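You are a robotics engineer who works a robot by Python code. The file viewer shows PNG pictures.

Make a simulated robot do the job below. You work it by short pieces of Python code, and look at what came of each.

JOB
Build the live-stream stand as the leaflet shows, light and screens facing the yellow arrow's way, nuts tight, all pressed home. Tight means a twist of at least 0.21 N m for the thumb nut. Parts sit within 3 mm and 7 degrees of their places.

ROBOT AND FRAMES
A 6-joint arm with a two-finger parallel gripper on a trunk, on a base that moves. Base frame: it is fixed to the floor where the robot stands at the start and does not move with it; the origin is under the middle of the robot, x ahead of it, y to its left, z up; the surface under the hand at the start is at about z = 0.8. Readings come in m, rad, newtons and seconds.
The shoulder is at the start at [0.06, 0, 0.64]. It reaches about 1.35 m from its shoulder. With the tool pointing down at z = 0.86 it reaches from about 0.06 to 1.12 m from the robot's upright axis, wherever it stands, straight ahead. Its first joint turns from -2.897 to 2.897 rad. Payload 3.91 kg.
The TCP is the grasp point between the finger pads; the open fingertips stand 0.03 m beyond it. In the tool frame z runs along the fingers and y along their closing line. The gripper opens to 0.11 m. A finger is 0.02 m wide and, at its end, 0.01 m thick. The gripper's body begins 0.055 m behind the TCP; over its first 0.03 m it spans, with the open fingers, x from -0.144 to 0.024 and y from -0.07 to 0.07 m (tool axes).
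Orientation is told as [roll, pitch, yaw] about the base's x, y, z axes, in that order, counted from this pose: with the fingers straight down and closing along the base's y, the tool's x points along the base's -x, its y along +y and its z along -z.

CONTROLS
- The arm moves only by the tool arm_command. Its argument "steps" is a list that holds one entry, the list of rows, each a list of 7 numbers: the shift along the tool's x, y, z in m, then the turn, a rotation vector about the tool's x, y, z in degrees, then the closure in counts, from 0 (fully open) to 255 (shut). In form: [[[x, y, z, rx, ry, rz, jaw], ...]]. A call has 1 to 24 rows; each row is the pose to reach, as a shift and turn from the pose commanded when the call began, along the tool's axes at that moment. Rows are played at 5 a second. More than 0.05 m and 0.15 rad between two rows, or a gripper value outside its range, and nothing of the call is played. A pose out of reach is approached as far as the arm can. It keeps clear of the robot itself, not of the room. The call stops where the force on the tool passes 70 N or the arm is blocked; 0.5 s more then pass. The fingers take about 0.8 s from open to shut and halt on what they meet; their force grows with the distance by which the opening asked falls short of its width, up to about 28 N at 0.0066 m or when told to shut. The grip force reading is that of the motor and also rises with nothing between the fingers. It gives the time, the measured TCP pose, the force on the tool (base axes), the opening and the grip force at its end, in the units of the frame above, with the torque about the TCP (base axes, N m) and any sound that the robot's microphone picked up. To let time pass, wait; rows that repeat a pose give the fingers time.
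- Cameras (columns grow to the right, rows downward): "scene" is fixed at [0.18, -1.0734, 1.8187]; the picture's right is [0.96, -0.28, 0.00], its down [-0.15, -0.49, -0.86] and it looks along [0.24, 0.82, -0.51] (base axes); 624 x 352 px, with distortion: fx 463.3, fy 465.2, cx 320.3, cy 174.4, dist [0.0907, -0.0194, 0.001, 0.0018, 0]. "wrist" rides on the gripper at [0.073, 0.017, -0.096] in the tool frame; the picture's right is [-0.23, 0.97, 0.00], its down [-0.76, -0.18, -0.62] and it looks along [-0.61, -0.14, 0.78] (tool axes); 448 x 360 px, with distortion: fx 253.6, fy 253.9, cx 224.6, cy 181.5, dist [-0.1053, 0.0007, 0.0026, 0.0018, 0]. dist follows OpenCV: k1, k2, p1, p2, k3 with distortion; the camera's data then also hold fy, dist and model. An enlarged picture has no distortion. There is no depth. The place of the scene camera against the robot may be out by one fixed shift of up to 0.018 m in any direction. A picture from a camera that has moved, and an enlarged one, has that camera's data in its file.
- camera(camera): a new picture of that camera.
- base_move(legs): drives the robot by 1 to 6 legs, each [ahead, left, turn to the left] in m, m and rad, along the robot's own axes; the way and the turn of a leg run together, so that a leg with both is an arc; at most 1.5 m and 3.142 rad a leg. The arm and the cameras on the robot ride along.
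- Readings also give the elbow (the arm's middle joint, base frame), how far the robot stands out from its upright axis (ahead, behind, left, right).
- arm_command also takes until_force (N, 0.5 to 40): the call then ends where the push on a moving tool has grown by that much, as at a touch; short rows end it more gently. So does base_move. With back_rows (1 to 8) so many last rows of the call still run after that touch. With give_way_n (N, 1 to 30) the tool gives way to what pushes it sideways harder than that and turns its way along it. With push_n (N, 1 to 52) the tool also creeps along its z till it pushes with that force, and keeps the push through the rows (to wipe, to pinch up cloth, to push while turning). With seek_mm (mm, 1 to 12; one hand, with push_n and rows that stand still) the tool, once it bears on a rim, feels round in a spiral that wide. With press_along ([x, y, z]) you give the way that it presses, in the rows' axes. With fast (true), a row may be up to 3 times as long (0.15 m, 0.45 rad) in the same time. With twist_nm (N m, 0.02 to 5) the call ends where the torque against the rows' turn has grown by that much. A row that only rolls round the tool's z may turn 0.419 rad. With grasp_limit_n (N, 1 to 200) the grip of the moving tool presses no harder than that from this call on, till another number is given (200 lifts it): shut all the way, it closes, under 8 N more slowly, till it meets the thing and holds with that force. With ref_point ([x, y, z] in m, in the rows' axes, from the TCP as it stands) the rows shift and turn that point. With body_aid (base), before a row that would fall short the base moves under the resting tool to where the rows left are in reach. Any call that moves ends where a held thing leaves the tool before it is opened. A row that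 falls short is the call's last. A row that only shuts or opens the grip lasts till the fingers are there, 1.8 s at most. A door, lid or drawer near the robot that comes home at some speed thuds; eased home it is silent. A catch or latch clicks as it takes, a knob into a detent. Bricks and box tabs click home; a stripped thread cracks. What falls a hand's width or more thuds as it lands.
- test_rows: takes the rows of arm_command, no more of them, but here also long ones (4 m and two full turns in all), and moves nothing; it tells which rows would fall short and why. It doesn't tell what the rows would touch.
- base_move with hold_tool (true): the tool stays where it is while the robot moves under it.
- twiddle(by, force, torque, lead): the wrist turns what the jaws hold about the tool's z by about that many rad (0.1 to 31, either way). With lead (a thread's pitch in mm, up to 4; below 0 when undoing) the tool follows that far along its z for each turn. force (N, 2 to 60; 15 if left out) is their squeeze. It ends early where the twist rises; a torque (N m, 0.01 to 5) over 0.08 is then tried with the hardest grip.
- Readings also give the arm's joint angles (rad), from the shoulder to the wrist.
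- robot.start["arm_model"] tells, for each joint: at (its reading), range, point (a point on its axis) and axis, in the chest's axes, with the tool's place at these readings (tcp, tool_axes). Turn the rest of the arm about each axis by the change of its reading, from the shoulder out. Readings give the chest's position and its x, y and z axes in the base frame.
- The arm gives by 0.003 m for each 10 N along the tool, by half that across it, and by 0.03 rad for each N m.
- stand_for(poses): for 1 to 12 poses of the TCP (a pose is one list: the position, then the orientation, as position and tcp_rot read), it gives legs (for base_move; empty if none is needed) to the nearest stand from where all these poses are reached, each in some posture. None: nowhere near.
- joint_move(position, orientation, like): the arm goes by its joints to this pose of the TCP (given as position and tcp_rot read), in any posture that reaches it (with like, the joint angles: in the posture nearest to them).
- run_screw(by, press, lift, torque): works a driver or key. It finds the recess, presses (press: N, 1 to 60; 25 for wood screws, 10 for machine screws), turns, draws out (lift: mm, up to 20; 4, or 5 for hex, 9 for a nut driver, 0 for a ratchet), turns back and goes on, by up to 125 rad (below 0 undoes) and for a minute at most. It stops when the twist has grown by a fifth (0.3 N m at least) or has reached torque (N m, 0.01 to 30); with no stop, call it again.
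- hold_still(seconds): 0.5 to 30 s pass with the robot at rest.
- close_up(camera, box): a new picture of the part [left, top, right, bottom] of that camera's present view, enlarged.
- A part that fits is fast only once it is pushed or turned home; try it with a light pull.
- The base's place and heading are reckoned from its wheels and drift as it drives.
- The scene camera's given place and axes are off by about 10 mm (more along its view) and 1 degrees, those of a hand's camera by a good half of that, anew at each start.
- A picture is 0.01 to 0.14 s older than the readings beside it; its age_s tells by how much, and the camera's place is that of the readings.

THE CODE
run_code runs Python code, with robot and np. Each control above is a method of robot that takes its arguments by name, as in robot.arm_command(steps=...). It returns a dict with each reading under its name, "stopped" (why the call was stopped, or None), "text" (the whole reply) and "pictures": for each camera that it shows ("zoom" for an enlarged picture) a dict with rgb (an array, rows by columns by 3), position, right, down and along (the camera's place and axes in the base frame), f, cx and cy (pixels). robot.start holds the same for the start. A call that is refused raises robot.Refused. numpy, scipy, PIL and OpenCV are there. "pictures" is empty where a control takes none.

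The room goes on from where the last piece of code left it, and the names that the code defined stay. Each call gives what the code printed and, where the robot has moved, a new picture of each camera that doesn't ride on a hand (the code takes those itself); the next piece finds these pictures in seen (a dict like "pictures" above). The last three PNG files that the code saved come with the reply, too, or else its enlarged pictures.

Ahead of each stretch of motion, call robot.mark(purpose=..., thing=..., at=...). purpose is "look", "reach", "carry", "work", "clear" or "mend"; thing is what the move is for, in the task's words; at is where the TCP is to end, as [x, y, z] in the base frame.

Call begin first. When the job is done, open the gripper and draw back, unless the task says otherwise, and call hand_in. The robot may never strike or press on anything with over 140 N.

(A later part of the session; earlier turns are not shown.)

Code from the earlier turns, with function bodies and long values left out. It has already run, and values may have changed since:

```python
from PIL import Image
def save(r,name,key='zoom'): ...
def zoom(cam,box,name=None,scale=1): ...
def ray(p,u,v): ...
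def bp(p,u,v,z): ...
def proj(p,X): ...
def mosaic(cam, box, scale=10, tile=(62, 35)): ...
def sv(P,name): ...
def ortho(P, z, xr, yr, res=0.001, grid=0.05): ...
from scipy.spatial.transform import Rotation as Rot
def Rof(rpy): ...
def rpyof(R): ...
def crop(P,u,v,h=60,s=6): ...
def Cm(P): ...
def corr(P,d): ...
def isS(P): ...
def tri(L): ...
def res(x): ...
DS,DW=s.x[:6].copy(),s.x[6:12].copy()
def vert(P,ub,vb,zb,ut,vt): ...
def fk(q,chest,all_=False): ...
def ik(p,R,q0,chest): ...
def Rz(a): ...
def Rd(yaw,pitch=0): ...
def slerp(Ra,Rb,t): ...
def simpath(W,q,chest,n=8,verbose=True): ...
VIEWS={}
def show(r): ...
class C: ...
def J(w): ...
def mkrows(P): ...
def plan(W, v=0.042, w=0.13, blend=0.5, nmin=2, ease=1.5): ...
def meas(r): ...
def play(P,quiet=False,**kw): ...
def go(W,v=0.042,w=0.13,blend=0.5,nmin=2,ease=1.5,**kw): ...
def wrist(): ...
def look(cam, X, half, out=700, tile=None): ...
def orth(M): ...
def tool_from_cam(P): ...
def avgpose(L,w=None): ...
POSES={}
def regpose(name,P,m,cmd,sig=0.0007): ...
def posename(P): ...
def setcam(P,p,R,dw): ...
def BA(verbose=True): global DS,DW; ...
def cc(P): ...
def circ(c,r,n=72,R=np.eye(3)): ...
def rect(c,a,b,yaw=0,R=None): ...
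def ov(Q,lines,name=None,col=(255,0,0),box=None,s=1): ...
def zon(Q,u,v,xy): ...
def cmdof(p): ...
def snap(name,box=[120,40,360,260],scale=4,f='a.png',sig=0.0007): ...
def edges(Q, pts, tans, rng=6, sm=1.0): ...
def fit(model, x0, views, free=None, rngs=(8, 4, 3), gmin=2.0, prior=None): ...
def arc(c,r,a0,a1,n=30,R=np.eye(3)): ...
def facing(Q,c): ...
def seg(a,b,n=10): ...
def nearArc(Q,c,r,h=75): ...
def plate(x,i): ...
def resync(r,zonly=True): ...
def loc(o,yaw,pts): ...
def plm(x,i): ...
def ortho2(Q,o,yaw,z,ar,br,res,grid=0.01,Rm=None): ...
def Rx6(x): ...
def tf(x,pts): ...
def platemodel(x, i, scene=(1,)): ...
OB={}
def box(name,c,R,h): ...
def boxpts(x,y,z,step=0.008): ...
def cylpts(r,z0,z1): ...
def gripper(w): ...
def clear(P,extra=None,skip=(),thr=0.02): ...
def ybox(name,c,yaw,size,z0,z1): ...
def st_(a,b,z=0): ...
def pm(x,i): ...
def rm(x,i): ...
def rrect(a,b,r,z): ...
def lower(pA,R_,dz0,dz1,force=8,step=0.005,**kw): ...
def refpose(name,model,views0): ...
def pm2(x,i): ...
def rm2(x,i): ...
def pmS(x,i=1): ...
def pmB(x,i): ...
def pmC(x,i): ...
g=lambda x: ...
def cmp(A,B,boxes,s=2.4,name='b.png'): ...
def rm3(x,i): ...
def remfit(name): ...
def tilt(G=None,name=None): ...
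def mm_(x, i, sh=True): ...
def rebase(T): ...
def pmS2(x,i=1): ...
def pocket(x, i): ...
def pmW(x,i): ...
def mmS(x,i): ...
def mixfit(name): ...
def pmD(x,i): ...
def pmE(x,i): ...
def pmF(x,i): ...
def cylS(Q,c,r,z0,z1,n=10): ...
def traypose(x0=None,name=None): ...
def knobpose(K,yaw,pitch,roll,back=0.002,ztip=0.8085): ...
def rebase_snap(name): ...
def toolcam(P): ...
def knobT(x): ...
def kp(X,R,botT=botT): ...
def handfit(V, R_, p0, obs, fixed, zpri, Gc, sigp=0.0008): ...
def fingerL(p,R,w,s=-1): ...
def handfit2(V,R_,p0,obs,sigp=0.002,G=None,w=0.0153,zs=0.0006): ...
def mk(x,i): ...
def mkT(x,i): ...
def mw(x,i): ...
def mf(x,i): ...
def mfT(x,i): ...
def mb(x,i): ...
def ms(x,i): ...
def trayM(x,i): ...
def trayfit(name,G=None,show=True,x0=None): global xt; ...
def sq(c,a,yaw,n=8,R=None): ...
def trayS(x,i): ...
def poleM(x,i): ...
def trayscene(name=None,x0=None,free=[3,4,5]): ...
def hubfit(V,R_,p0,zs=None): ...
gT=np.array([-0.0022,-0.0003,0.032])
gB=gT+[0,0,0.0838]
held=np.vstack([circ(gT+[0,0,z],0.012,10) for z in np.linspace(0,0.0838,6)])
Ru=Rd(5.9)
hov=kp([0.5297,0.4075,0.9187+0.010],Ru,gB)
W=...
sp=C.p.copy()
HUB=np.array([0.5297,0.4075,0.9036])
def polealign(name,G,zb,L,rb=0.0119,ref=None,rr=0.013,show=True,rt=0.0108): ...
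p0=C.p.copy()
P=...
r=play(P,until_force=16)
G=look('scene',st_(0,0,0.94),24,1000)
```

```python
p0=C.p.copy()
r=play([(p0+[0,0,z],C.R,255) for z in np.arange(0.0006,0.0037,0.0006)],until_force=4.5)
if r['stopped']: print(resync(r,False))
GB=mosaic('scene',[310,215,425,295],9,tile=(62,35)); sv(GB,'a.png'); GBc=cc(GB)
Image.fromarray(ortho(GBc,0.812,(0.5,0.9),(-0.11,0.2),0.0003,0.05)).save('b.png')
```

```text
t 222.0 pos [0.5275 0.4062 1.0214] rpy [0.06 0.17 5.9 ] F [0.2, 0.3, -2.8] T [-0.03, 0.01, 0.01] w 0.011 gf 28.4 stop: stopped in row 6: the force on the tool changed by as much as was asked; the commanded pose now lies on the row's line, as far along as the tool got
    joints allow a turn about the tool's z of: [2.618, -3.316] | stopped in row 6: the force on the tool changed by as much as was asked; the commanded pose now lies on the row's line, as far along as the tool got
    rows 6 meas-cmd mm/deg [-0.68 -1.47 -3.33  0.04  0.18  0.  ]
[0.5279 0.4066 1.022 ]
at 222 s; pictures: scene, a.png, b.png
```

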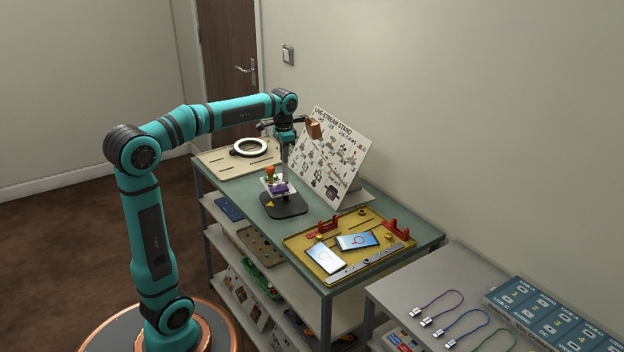

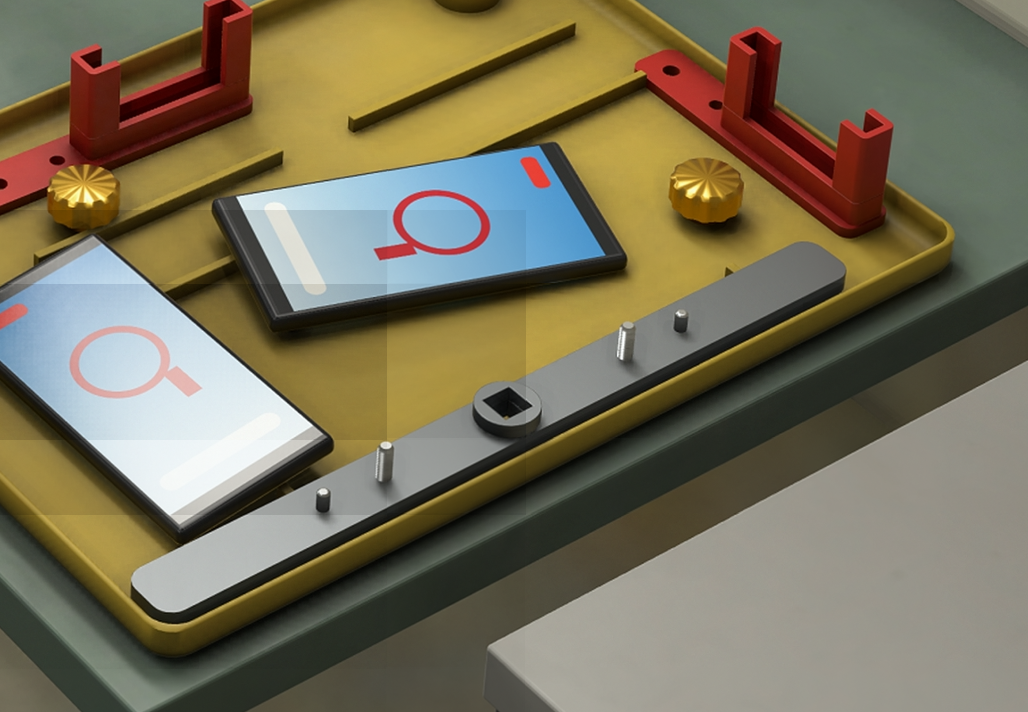

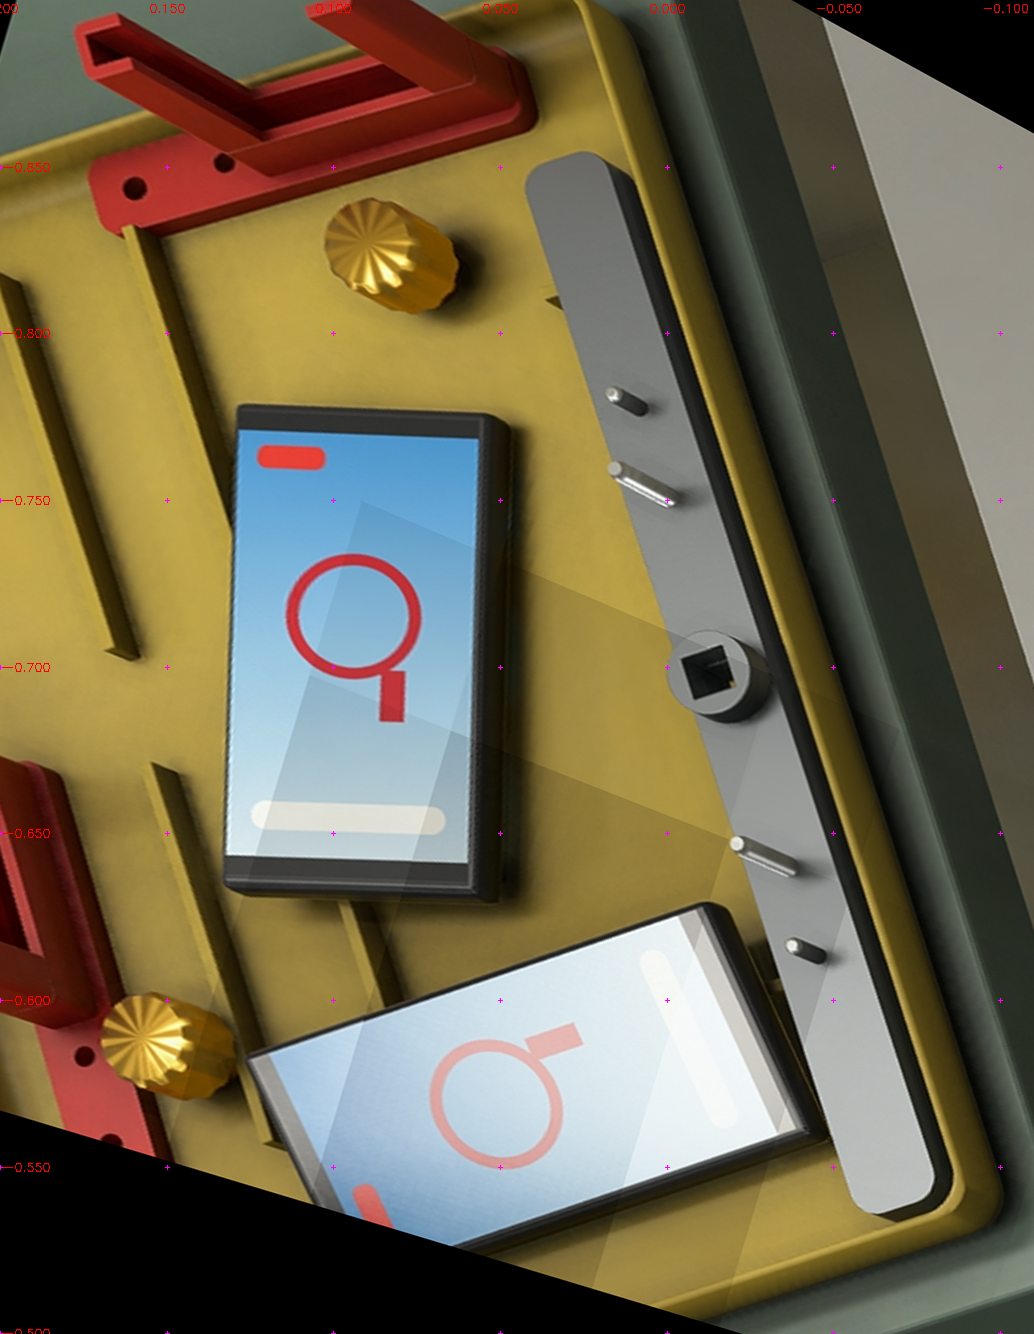

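```python
hb=bp(GBc,507,404,0.8226); print('hub',hb)
for u,v_ in [(385,478),(625,358),(323,509),(681,328)]: print(np.round(bp(GBc,u,v_,0.8166),4))
OB['grey']=(np.array([0.5297,0.4075,0.96]),Rz(np.radians(6)),np.array([0.012,0.012,0.056]))
robot.mark(purpose='clear',thing='grey pole',at=(C.p+[0,0,0.04]).tolist())
r=play([(C.p-[0,0,0.0005],C.R,J(0.026))])
RB=Rd(18); pB=np.array([hb[0],hb[1],0.843]); hov=pB+[0,0,0.035]; jw=J(0.04)
W=[(C.p+[0,0,0.04],None,J(0.026)),([0.55,0.33,1.065],None,J(0.03)),([0.68,0.02,0.94],RB,jw),(hov+[-0.002,0.004,0.016],RB,jw)]
P=plan(W,blend=0.4)+[(hov+[0,0.001,0.008],RB,jw),(hov+[0,0,0.002],RB,jw),(hov,RB,jw),(hov,RB,jw)]; clear(P,thr=0.025)
robot.mark(purpose='reach',thing='cross bar',at=pB.tolist())
r=play(P)
V=snap('W71',box=[60,0,400,250],scale=3,f='a.png')
```

```text
hub [ 0.6927 -0.0242  0.8226]
[ 0.6383 -0.0422  0.8166]
[ 0.748  -0.0066  0.8166]
[ 0.6113 -0.051   0.8166]
[0.7754 0.0031 0.8166]
t 222.6 pos [0.5286 0.4077 1.0204] rpy [-0.06  0.29  5.9 ] F [0.6, -0.2, 0.0] T [-0.01, -0.03, -0.02] w 0.0262 gf 0.0 stop: None
    joints allow a turn about the tool's z of: [2.618, -3.316]
    rows 1 meas-cmd mm/deg [ 0.71  1.12 -1.96 -0.09  0.28  0.  ]
rows 19 clear: {'fingers-grey': (0, 0)}
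   end q [ 0.26  0.15  1.76 -0.    1.24 -0.58] max step 0.09 err 0.0000 margin 0.46
t 227.2 pos [ 0.6914 -0.0224  0.876 ] rpy [ 0.17  0.23 17.93] F [0.3, -0.3, 0.3] T [0.0, 0.04, 0.01] w 0.0401 gf 0.1 stop: None
    joints allow a turn about the tool's z of: [3.491, -2.443]
    rows 19 meas-cmd mm/deg [-1.29  1.78 -2.    0.09  0.27 -0.07]
W71 cam-cmd [-0.1  2.4 -1.7] [ 0.06  0.25 -0.12]
at 227 s; pictures: scene, a.png
```

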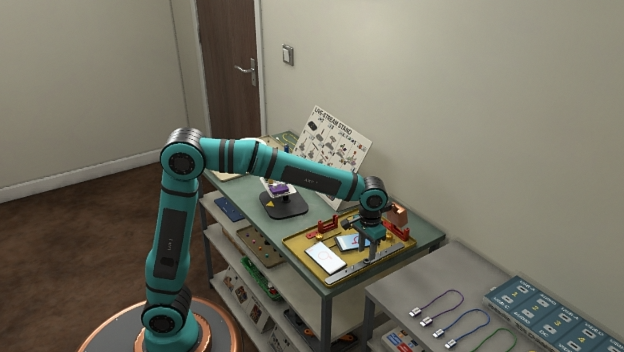

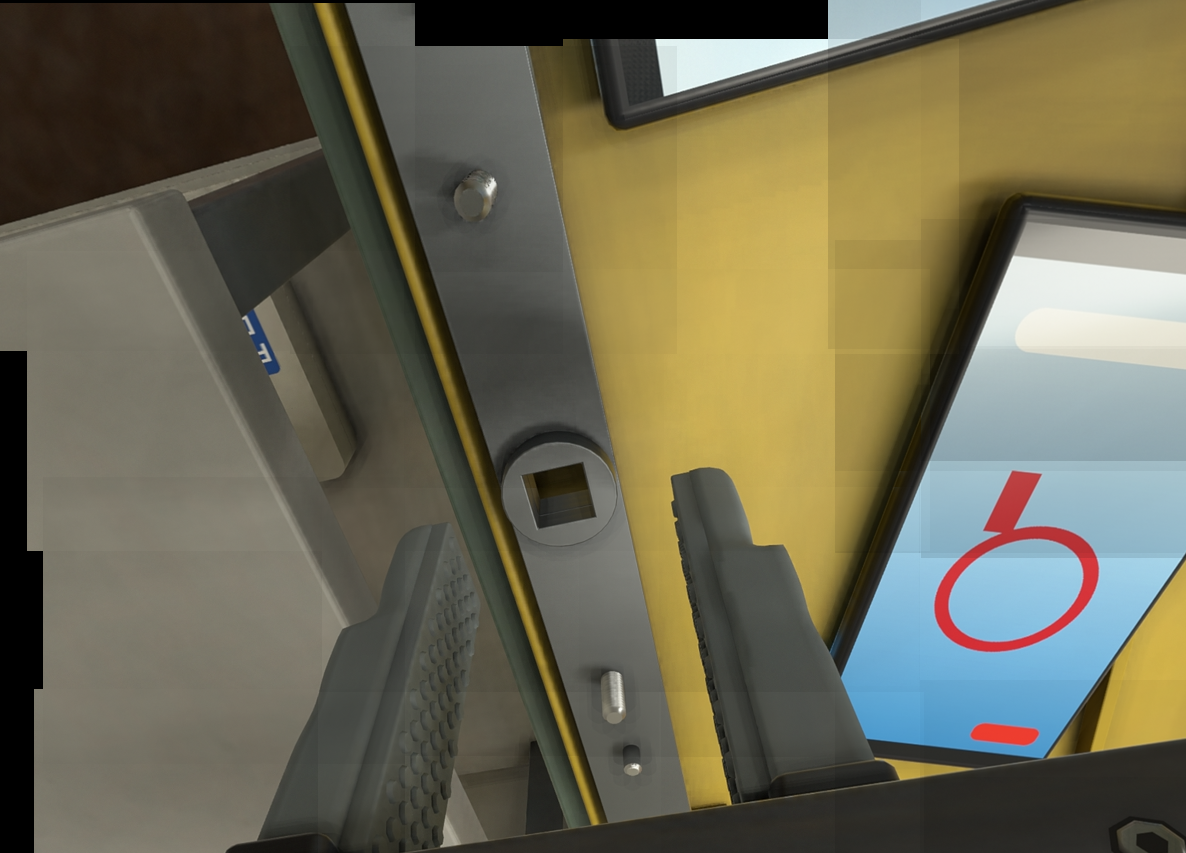

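```python
V71=VIEWS['W71']; Q71=cc(V71)
pts={'hub':((559,495),(507,403)),'sN':((472,202),(385,446)),'sF':((613,714),(626,326)),'pF':((632,768),(681,314))}
B3={}
for k,(uw,us) in pts.items():
    X=tri([(Q71,*uw),(GBc,*us)]); B3[k]=X; print(k,np.round(X,4),np.round(proj(Q71,X)[0]-uw,1),np.round(proj(GBc,X)[0]-us,1))
def barM(x,i):
    # x: hub centre xy, bar top z, yaw, half width, hub top z, hub radius
    c=np.array([x[0],x[1],x[2]]); R=Rz(x[3]); f=lambda a,b,z=0:c+R@[a,b,z]
    if i==0: L=[seg(f(-0.07,x[4]),f(-0.02,x[4]),15),seg(f(0.02,x[4]),f(0.09,x[4]),15),seg(f(-0.07,-x[4]),f(-0.02,-x[4]),15),seg(f(0.02,-x[4]),f(0.09,-x[4]),15)]
    else: L=[seg(f(-0.14,x[4]),f(-0.07,x[4]),15),seg(f(-0.05,x[4]),f(-0.02,x[4]),8),seg(f(0.09,x[4]),f(0.15,x[4]),15),seg(f(-0.15,-x[4]),f(-0.03,-x[4]),25),seg(f(0.03,-x[4]),f(0.15,-x[4]),25)]
    return L+[circ([x[0],x[1],x[5]],x[6],36)]
xb,e,n=fit(barM,[B3['hub'][0],B3['hub'][1],B3['hub'][2]-0.006,np.radians(18),0.013,B3['hub'][2],0.0125],[Q71,GBc],rngs=(6,4,3)); print(xb,np.degrees(xb[3]),e)
ov(Q71,barM(xb,0),'a.png'); ov(GBc,barM(xb,1),'b.png')
# right rim top line
for u,v_ in [(420,250),(490,500)]: print([np.round(bp(Q71,u,v_,z),4) for z in (0.812,0.815)])
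```

```text
hub [ 0.6929 -0.0243  0.8234] [ 0.1 -2. ] [ 1.  -0.6]
sN [ 0.6378 -0.0423  0.8319] [ 0.6 -2.4] [ 1.  -0.1]
sF [ 0.7473 -0.0068  0.8328] [-0.5 -2.3] [ 0.9 -1.3]
pF [0.7744 0.002  0.8253] [-0.7 -2.4] [ 0.9 -1.7]
[ 0.6935 -0.0244  0.8177  0.3149  0.013   0.8235  0.0124] 18.04487944950899 0.25780755140629114
[array([ 0.65  , -0.0543,  0.812 ]), array([ 0.6494, -0.0538,  0.815 ])]
[array([ 0.7019, -0.04  ,  0.812 ]), array([ 0.7003, -0.0398,  0.815 ])]
at 227 s; pictures: a.png, b.png
```

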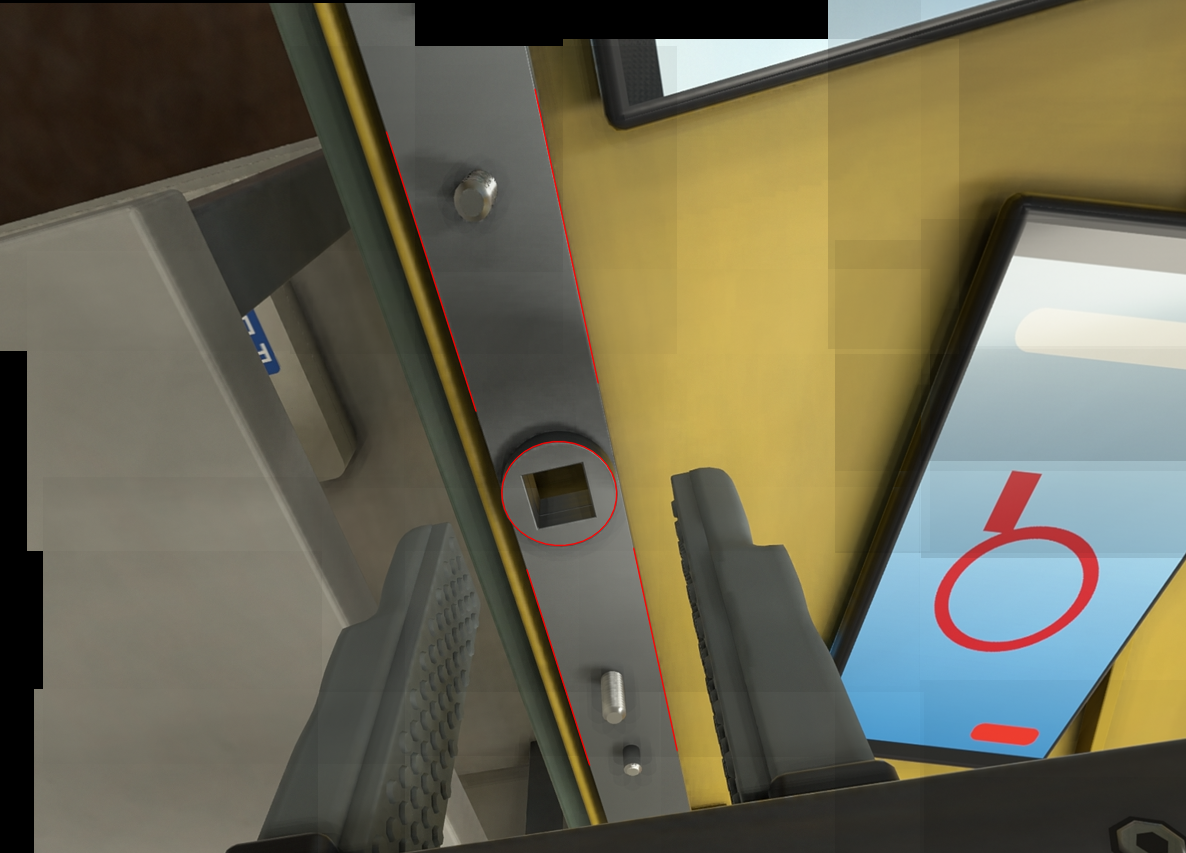

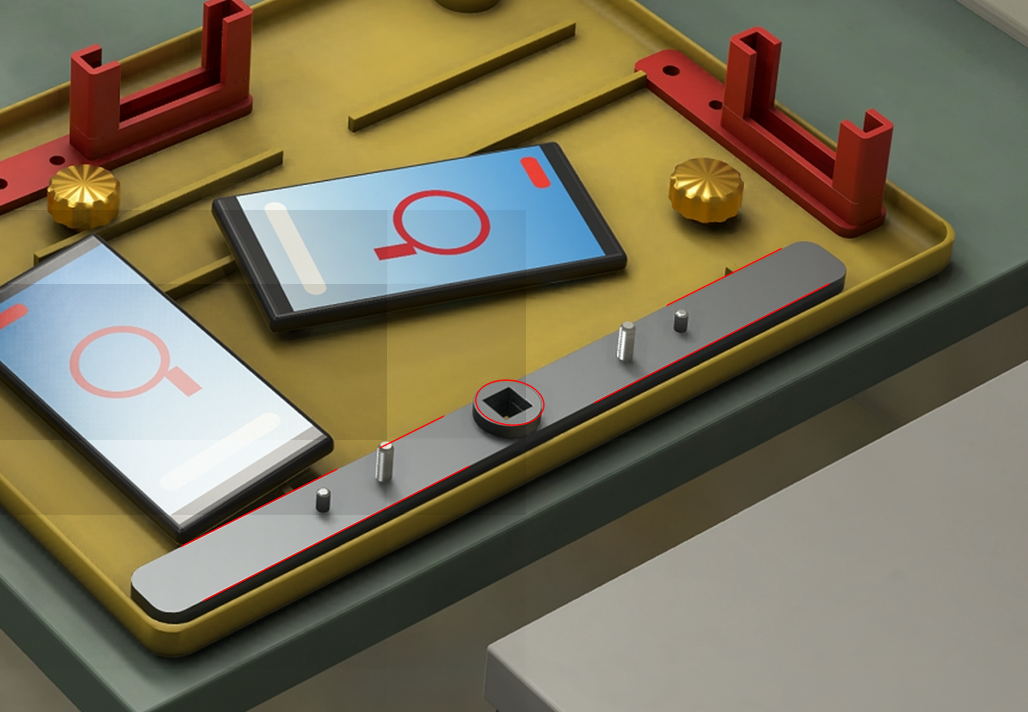

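```python
v=POSES['W71']; print(v['p'],C.p)
C.p=np.array([v['p'][0]-0.0003,v['p'][1]-0.0005,v['p'][2]]); C.R=orth(C.R+v['R'])
pB=np.array([0.6932,-0.0244,0.8433]); jw=J(0.036)
P=[(np.r_[pB[:2],z],RB,jw) for z in (0.872,0.864,0.856,0.849,0.845,pB[2],pB[2])]
r=play(P,until_force=4)
if r['stopped']: print(resync(r))
V=snap('W72',box=[60,0,400,250],scale=3,f=None); v=POSES['W72']; Q=cc(V)
x,e,n=fit(barM,xb,[Q],free=[0,1,3],rngs=(8,4,3)); print('bar in tool',v['R'].T@(np.r_[x[:2],x[5]]-v['p']),np.degrees(x[3]),e,v['p'])
ov(Q,barM(x,0),'a.png')
G=look('scene',pB-[0,0,0.02],14,800); sv(G,'b.png')
```

```text
[ 0.692  -0.0221  0.8761] [ 0.6927 -0.0242  0.878 ]
t 229.4 pos [ 0.6926 -0.0236  0.8453] rpy [-0.06 -0.11 17.99] F [0.3, 1.0, 1.7] T [0.0, -0.01, 0.02] w 0.0359 gf 0.0 stop: stopped in row 7: the force on the tool changed by as much as was asked; the commanded pose now lies on the row's line, as far along as the tool got
    joints allow a turn about the tool's z of: [3.491, -2.443] | stopped in row 7: the force on the tool changed by as much as was asked; the commanded pose now lies on the row's line, as far along as the tool got
    rows 7 meas-cmd mm/deg [-0.6   0.8   2.   -0.02 -0.13 -0.01]
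[ 0.6931 -0.0239  0.8461]
W72 cam-cmd [0.4 0.3 1.3] [-0.03 -0.19  0.03]
bar in tool [-0.0002 -0.0007  0.0226] 18.150301740103664 0.24495008380293612 [ 0.6931 -0.0239  0.8461]
at 229 s; pictures: scene, a.png, b.png
```

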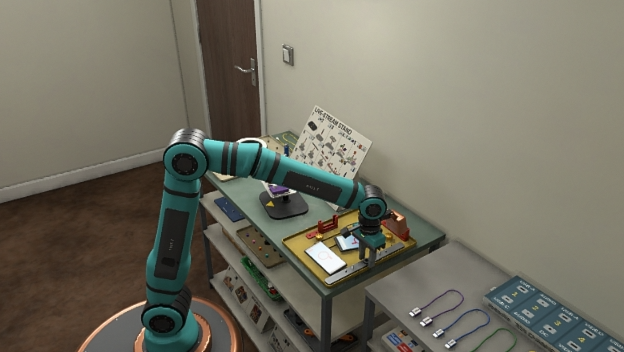

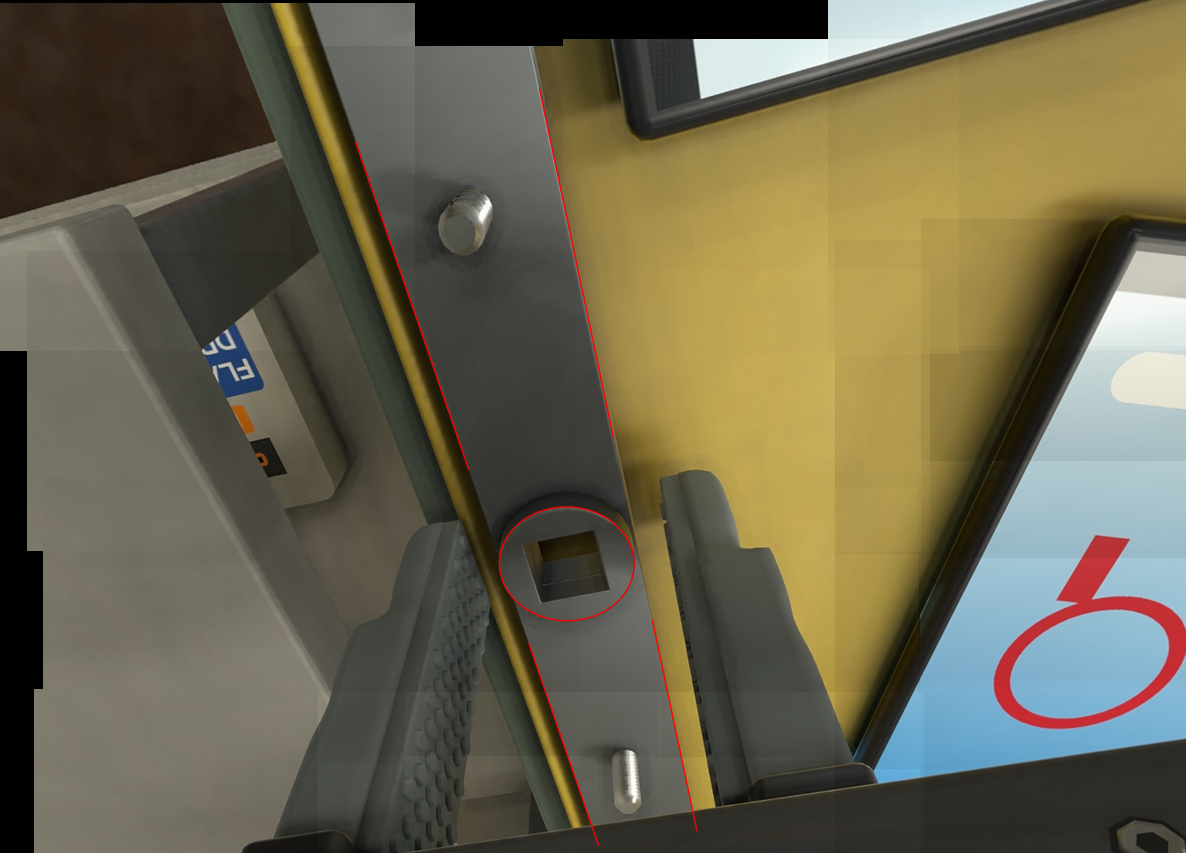

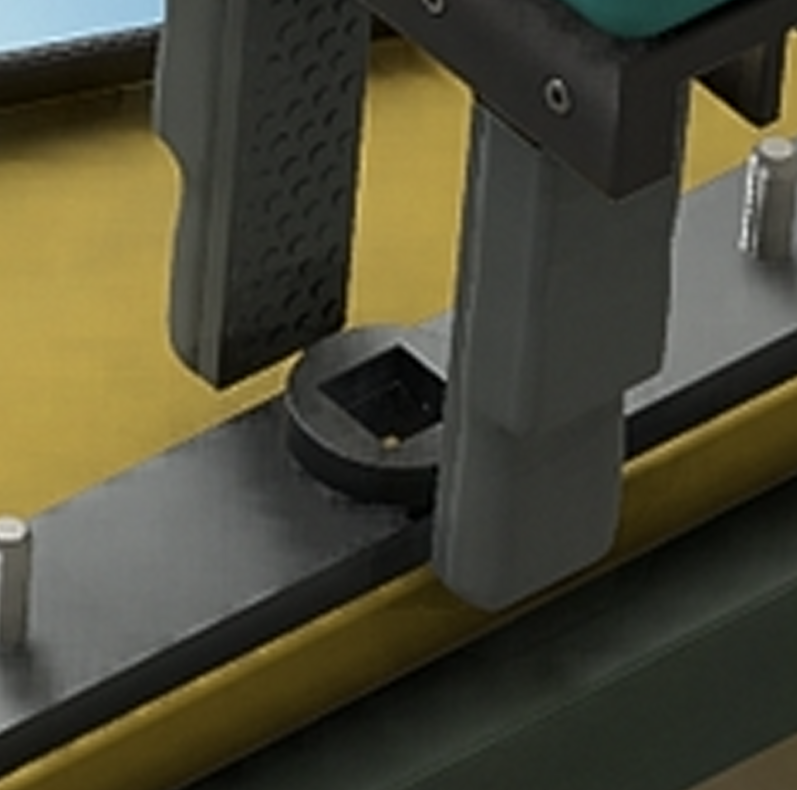

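```python
p1=C.p+[0.0001,-0.0003,0.0004]
r=play([(p1,RB,255)])
robot.mark(purpose='carry',thing='cross bar',at=[0.5297,0.4075,1.025])
r=play([(p1+[-0.0003,0.001,0.003],RB,255),(p1+[-0.001,0.002,0.011],RB,255),(p1+[-0.001,0.002,0.022],RB,255),(p1+[-0.001,0.002,0.028],RB,255)])
V=snap('W73',box=[60,0,400,250],scale=3,f=None); Qt=toolcam(V)
def barT(x,i):
    # hub-top centre (tool frame) + rotation vector; tool z is down
    R=Rot.from_rotvec(x[3:6]).as_matrix(); c=np.array(x[:3]); f=lambda a,b,z=0:c+R@[a,b,z]; hw=0.013; z=0.0058
    L=[seg(f(0.07,s*hw,z),f(0.02,s*hw,z),15) for s in(-1,1)]+[seg(f(-0.022,s*hw,z),f(-0.05,s*hw,z),10) for s in(1,)]+[arc(c,0.0124,-60,60,R=R),arc(c,0.0124,130,230,R=R)]
    L+=sq(c,0.0128,0,4,R=R)
    return L
xbt,e,n=fit(barT,[0,-0.0003,0.0226,0,0,0],[Qt],free=[0,1,2,4,5],rngs=(8,4,3)); print(xbt[:3],np.degrees(xbt[3:]),e)
ov(Qt,barT(xbt,0),'a.png')
G=mosaic('scene',[310,215,425,295],9,tile=(62,35)); sv(G,'b.png')
```

```text
t 229.9 pos [ 0.6925 -0.0239  0.8456] rpy [-0.06 -0.11 17.99] F [-0.4, -1.3, 1.4] T [-0.12, 0.13, 0.06] w 0.0249 gf 28.1 stop: None
    joints allow a turn about the tool's z of: [3.491, -2.443]
    rows 1 meas-cmd mm/deg [-0.8   0.8  -0.37 -0.02 -0.13 -0.01]
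t 231.1 pos [ 0.6916 -0.0224  0.8736] rpy [-0.06 -0.11 17.99] F [0.2, 0.1, -1.5] T [-0.01, -0.01, 0.0] w 0.0249 gf 27.4 stop: None
    joints allow a turn about the tool's z of: [3.491, -2.443]
    rows 4 meas-cmd mm/deg [-0.7   0.3  -0.37 -0.02 -0.13 -0.01]
W73 cam-cmd [ 1.1 -1.3  1.3] [-0.01 -0.11  0.05]
[-0.0007 -0.0002  0.0232] [ 0.      0.3507 -0.0559] 0.25958571949935766
at 231 s; pictures: scene, a.png, b.png
```

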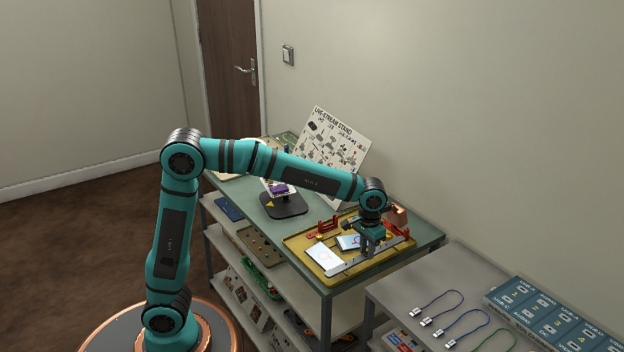

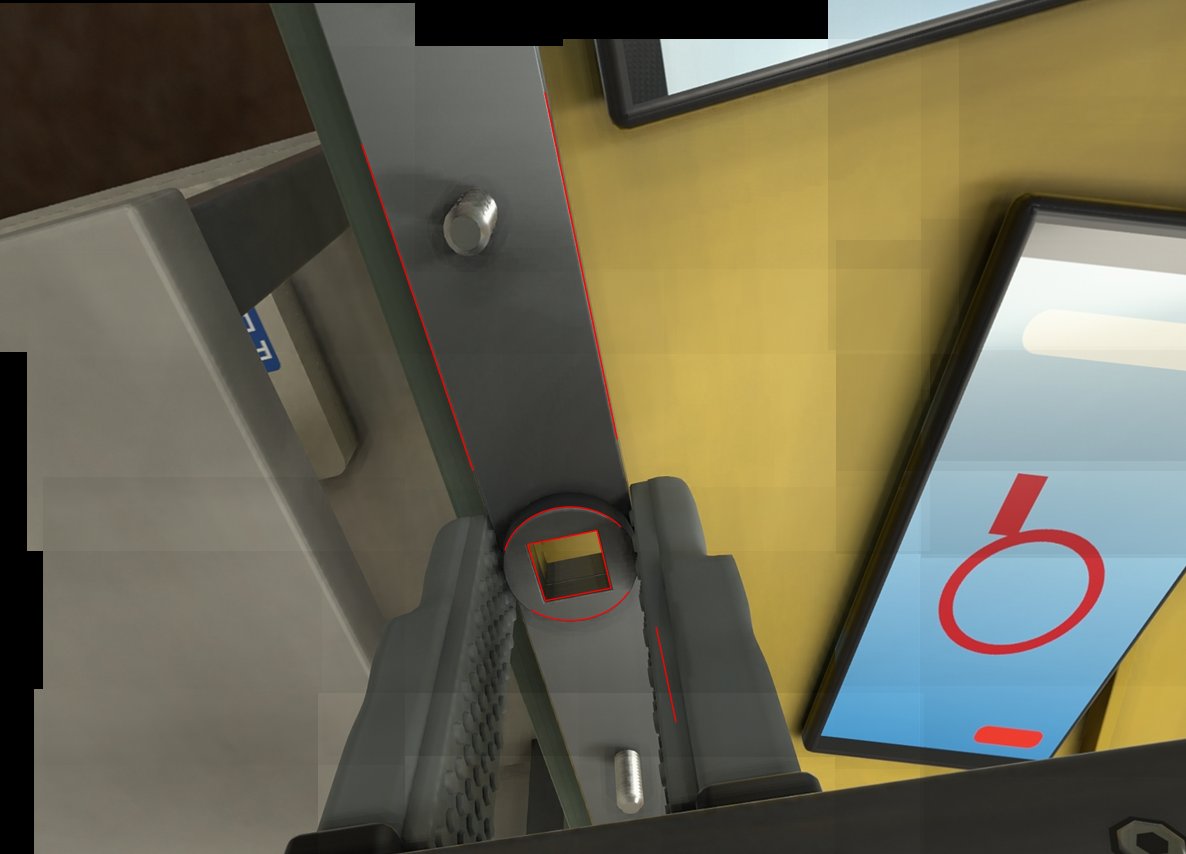

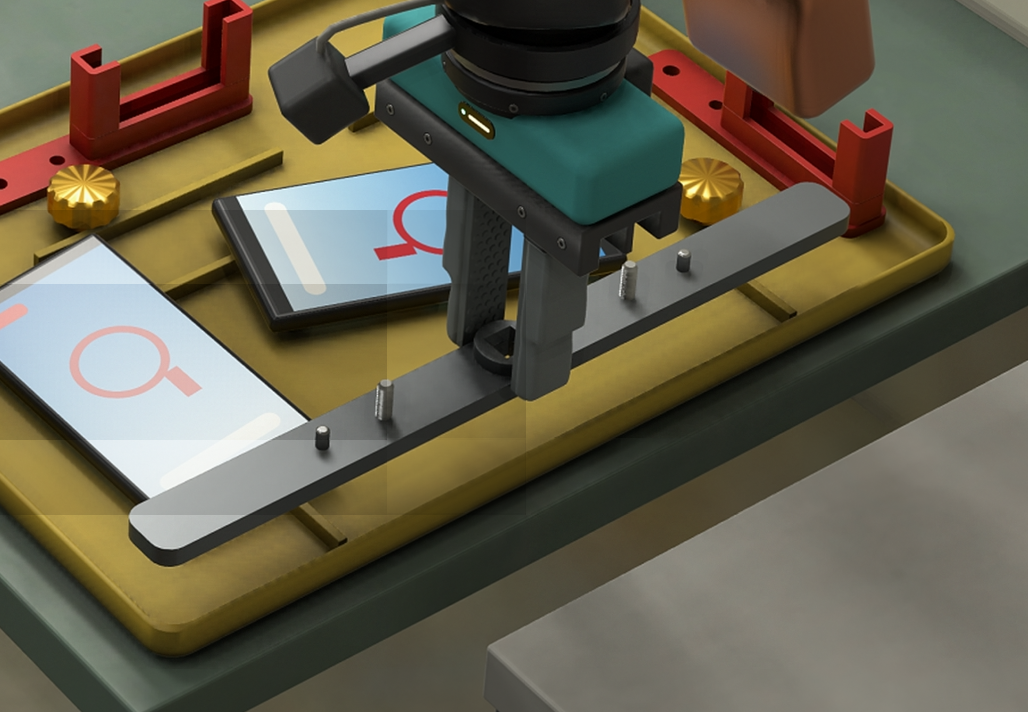

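```python
bT=np.array(xbt[:3]); bB=bT+[0,0,0.014]
held=np.vstack([boxpts((-0.164,0.164),(-0.013,0.013),(0.029,0.037),0.008),boxpts((-0.06,0.06),(-0.003,0.003),(0.014,0.029),0.02)])
Rb=Rd(95.9); GS_=np.array([0.5297,0.4075,1.0157]); hov=kp(GS_+[0,0,0.011],Rb,bB)
W=[(C.p+[-0.005,0.005,0.05],None,255),([0.62,0.13,1.04],Rd(50),255),([0.54,0.33,1.085],Rb,255),(hov+[0,-0.010,0.012],Rb,255)]
P=plan(W,v=0.038,w=0.115,blend=0.6)+[(hov+[0,-0.004,0.007],Rb,255),(hov+[0,-0.001,0.002],Rb,255),(hov,Rb,255),(hov,Rb,255)]
clear(P,extra={'w':0.025,'held':held},thr=0.04)
r=play(P)
V=snap('W74',box=[60,0,400,250],scale=3,f='a.png')
G=look('scene',st_(0,0,1.01),24,1000); sv(G,'b.png')
```

```text
rows 21 clear: {'fingers-grey': (18, 19), 'held-cradle2': (27, 0), 'held-grey': (11, 19)}
   end q [-0.5  -0.08  1.68 -0.    1.55 -1.18] max step 0.06 err 0.0000 margin 0.43
t 236.0 pos [0.528  0.4085 1.0638] rpy [ 0.    0.   95.86] F [-0.5, -0.2, -0.9] T [0.02, 0.01, -0.02] w 0.0249 gf 28.4 stop: None
    joints allow a turn about the tool's z of: [4.189, -1.745]
    rows 21 meas-cmd mm/deg [-1.54  1.76 -0.12  0.    0.   -0.04]
W74 cam-cmd [-0.2  1.7  0.5] [ 0.2   0.05 -0.16]
at 236 s; pictures: scene, a.png, b.png
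```

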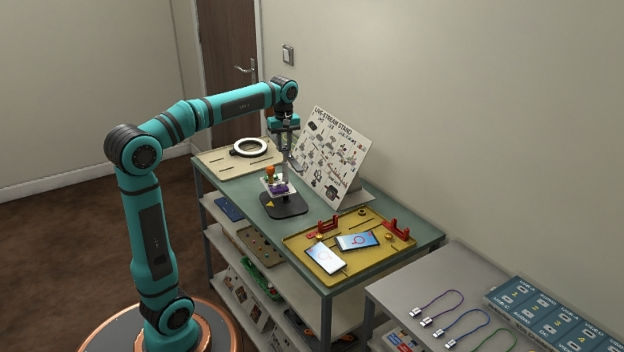

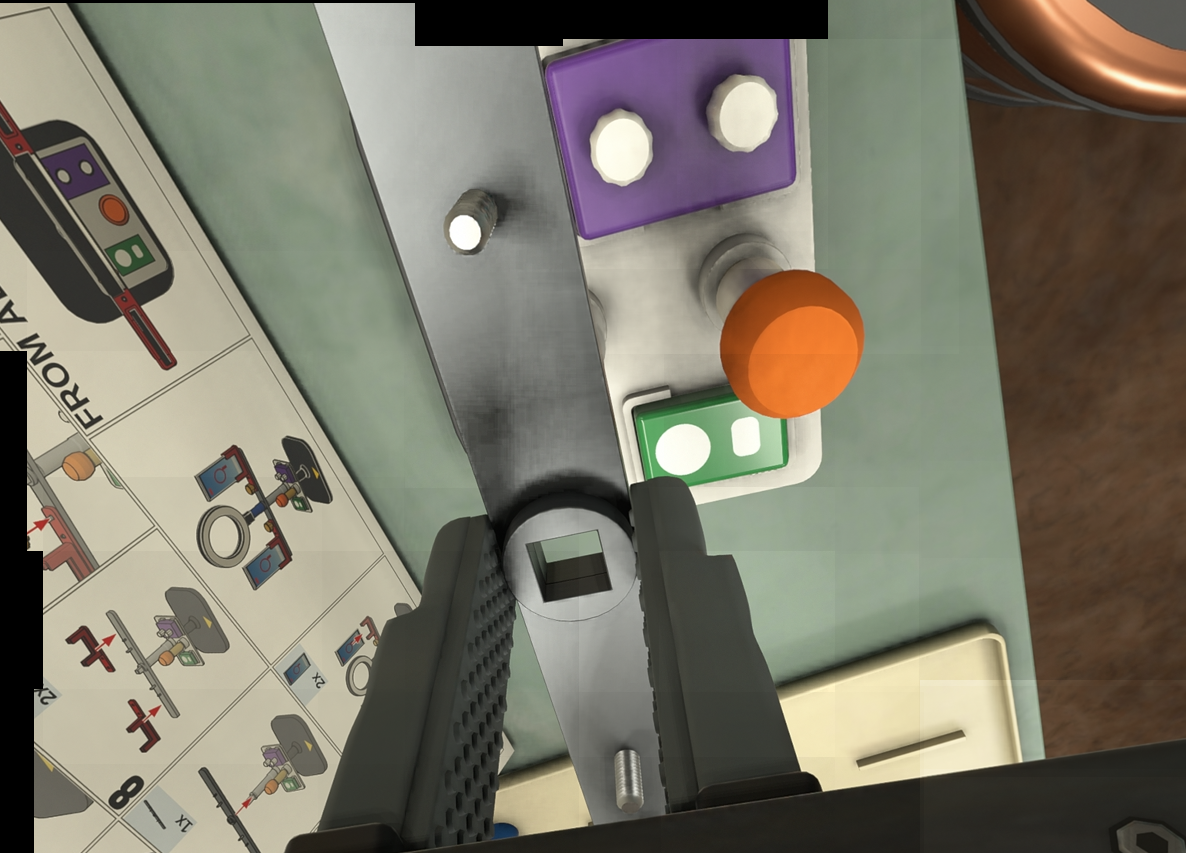

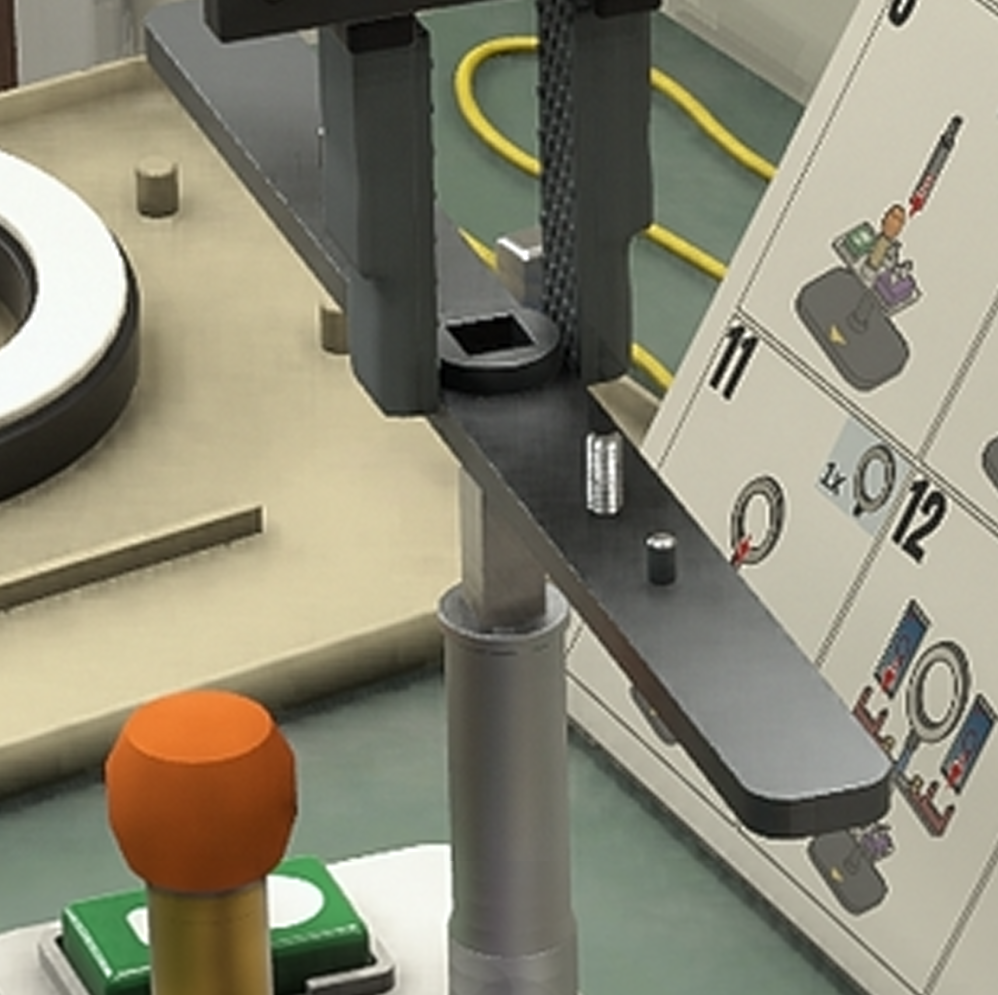

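```python
G74=cc(G); V74=VIEWS['W74']; v=POSES['W74']; R_=v['R']
Q69=setcam(VIEWS['W69'],np.array([0.5263,0.4078,1.0441]),POSES['W69']['R'],DW)
Q74=setcam(V74,v['p'],R_,DW)
def blob(Q,u,v_,z,r,rng=(6,3)):
    x,e,n=fit(lambda x,i:[circ([x[0],x[1],z],x[2],48)],np.r_[bp(Q,u,v_,z)[:2],r],[Q],rngs=rng); return np.r_[x[:2],z],x[2],e
LT={}
LT['foam']=blob(Q69,398,107,0.9735,0.0131); LT['btn']=blob(Q69,691,153,0.907,0.0108)
print(LT)
print('scene foam',blob(G74,203,728,0.9735,0.0131))
a=blob(Q74,794,361,0.9735,0.0131); b=blob(Q74,683,449,0.907,0.0108); print(a,b)
print('hand shift',LT['foam'][0]-a[0],LT['btn'][0]-b[0])
xbt2,e,n=fit(barT,xbt,[toolcam(V74)],free=[0,1,2,4,5],rngs=(4,3)); print(xbt2[:3],np.degrees(xbt2[3:]),e)
xc,e,n=fit(lambda x,i:[nearArc(G74,x[:3],0.0117,80)]+cylS(G74,x,0.0108,x[2]-0.02,x[2]-0.006),[0.5297,0.4075,0.9877],[G74],free=[0,2],rngs=(6,3)); print('collar',xc,e)
ph=v['p']+(LT['foam'][0]-a[0]+LT['btn'][0]-b[0])/2
def barW(x,i,R_=R_):
    Rr=R_@Rot.from_rotvec(xbt2[3:]+[x[3],x[4],0]).as_matrix(); c=x[:3]+R_@xbt2[:3]; f=lambda a,b,z=0:c+Rr@[a,b,z]
    return [seg(f(0.03,0.013,0.0058),f(0.15,0.013,0.0058),20),seg(f(0.03,-0.013,0.0058),f(0.15,-0.013,0.0058),20),seg(f(-0.15,0.013,0.014),f(-0.06,0.013,0.014),14),seg(f(0.02,0.013,0.014),f(0.15,0.013,0.014),20)]+sq(c,0.0128,0,6,R=Rr)
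x,e,n=fit(barW,np.r_[ph,0,0],[G74],free=[0,2],rngs=(6,3)); print('hand by wrist',ph,'by scene',x,e)
ov(G74,barW(x,0)+[circ(xc,0.0117)]+sq(xc+[0,0,0.028],0.012,5.9),'b.png')
```

```text
{'foam': (array([0.4717, 0.4006, 0.9735]), np.float64(0.01315436098529301), 0.1504682175470466), 'btn': (array([0.4939, 0.4517, 0.907 ]), np.float64(0.009683487038107686), 0.10478038253405769)}
scene foam (array([0.4721, 0.4044, 0.9735]), np.float64(0.013138540107792645), 0.2899027073696717)
(array([0.4711, 0.4014, 0.9735]), np.float64(0.013163258839582826), 0.19085520695839428) (array([0.4943, 0.4511, 0.907 ]), np.float64(0.009678247511608498), 0.056026890118309455)
hand shift [ 0.0006 -0.0008  0.    ] [-0.0004  0.0006  0.    ]
[-0.0011 -0.0004  0.0238] [ 0.      0.2857 -0.0629] 0.29111147727122866
collar [0.5298 0.4075 0.9881] 0.7203774570837026
hand by wrist [0.5287 0.4084 1.0641] by scene [0.5288 0.4084 1.0655 0.     0.    ] 0.9175694391145912
at 236 s; pictures: b.png
```

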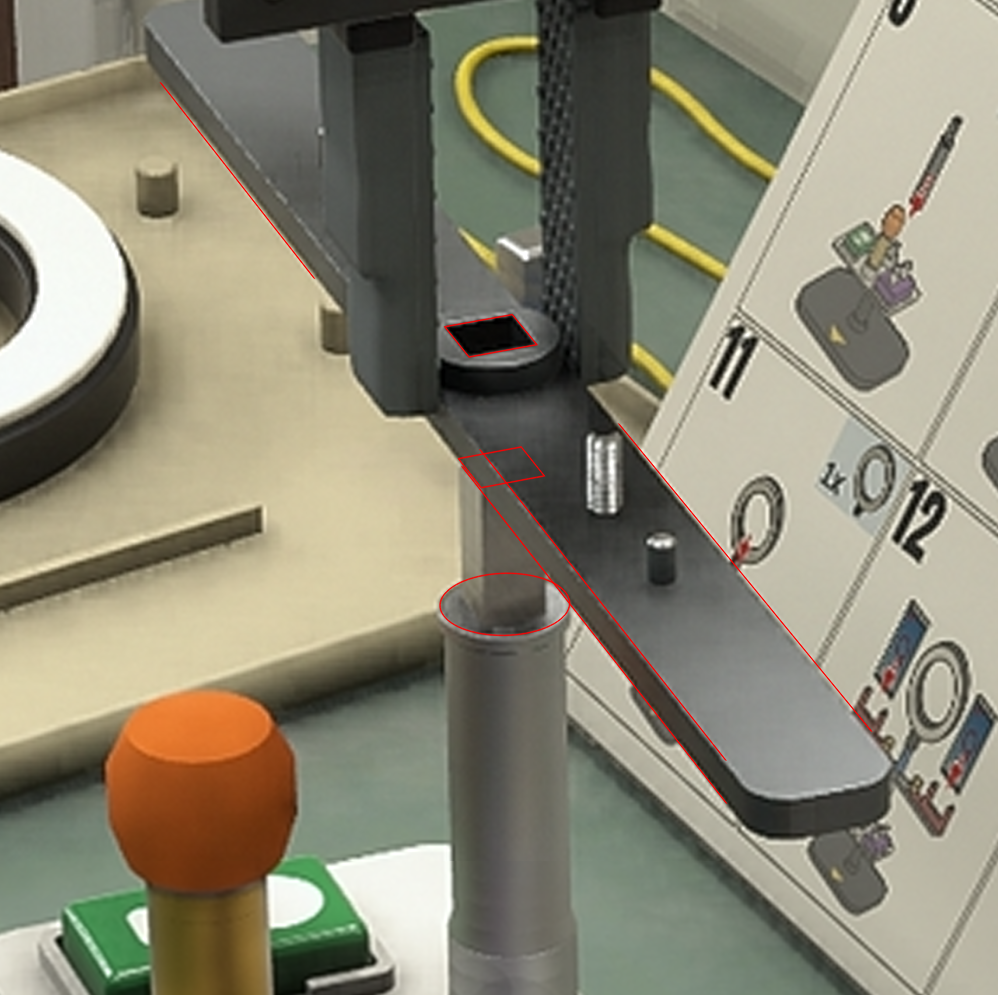

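```python
LT['foam']=blob(Q69,398,107,0.9757,0.0131)
def handby(name,marks,z=None):
    v=POSES[name]; p0=v['p'].copy()
    if z is not None: p0[2]=z
    Q=setcam(VIEWS[name],p0,v['R'],DW); D=[]
    for k in marks:
        X,r_,_=LT[k]; x,e,n=fit(lambda x,i:[circ([x[0],x[1],X[2]],r_,48)],X[:2],[Q],rngs=(12,6,3)); D.append(X[:2]-x); 
    print('shifts',np.round(np.array(D)*1000,2).tolist()); return p0+np.r_[np.mean(D,0),0]
ph=handby('W74',['foam','btn'],1.0648); print(ph)
bT=(np.array(xbt[:3])+xbt2[:3])/2; bB=bT+[0,0,0.014]
C.p=ph-[0,0.0008,0]; GS_=np.array([0.5298,0.4075,1.016])
tg=kp(GS_+[0,0,0.0022],Rb,bB); P=plan([(tg,Rb,255)],v=0.008,blend=0,ease=1)
r=play(P+[P[-1]])
V=snap('W75',box=[60,0,400,250],scale=3,f=None); G=cc(look('scene',st_(0,0,1.01),24,1000)); R_=POSES['W75']['R']
ph=handby('W75',['foam','btn'],C.p[2]); x,e,n=fit(lambda x,i:barW(x,i,R_),np.r_[ph,0,0],[G],free=[0,2],rngs=(6,3)); print(ph,x,C.p)
print('hole-spigot',(ph+R_@bB-GS_)*1000,(x[:3]+R_@bB-GS_)*1000)
ov(G,barW(x,0,R_)+[circ(xc,0.0117)]+sq(xc+[0,0,0.028],0.012,5.9),'b.png'); sv(V,'a.png')
```

```text
shifts [[-0.07, 0.09], [-0.36, 0.3]]
[0.5285 0.4087 1.0648]
t 237.0 pos [0.53   0.4057 1.0552] rpy [ 0.    0.   95.86] F [-0.3, 0.3, -1.1] T [0.01, 0.04, 0.0] w 0.0249 gf 27.5 stop: None
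    joints allow a turn about the tool's z of: [4.189, -1.745]
    rows 4 meas-cmd mm/deg [ 0.4  -0.83 -0.51  0.    0.   -0.04]
W75 cam-cmd [ 3.2 -0.5 -1.6] [ 0.19 -0.03 -0.21]
shifts [[-0.83, 0.05], [-1.22, 0.29]]
[0.5304 0.406  1.0557] [0.5307 0.406  1.0565 0.     0.    ] [0.5296 0.4065 1.0557]
hole-spigot [ 0.8037 -0.4256  2.2017] [ 1.0705 -0.4256  2.9558]
at 237 s; pictures: scene, b.png, a.png
```

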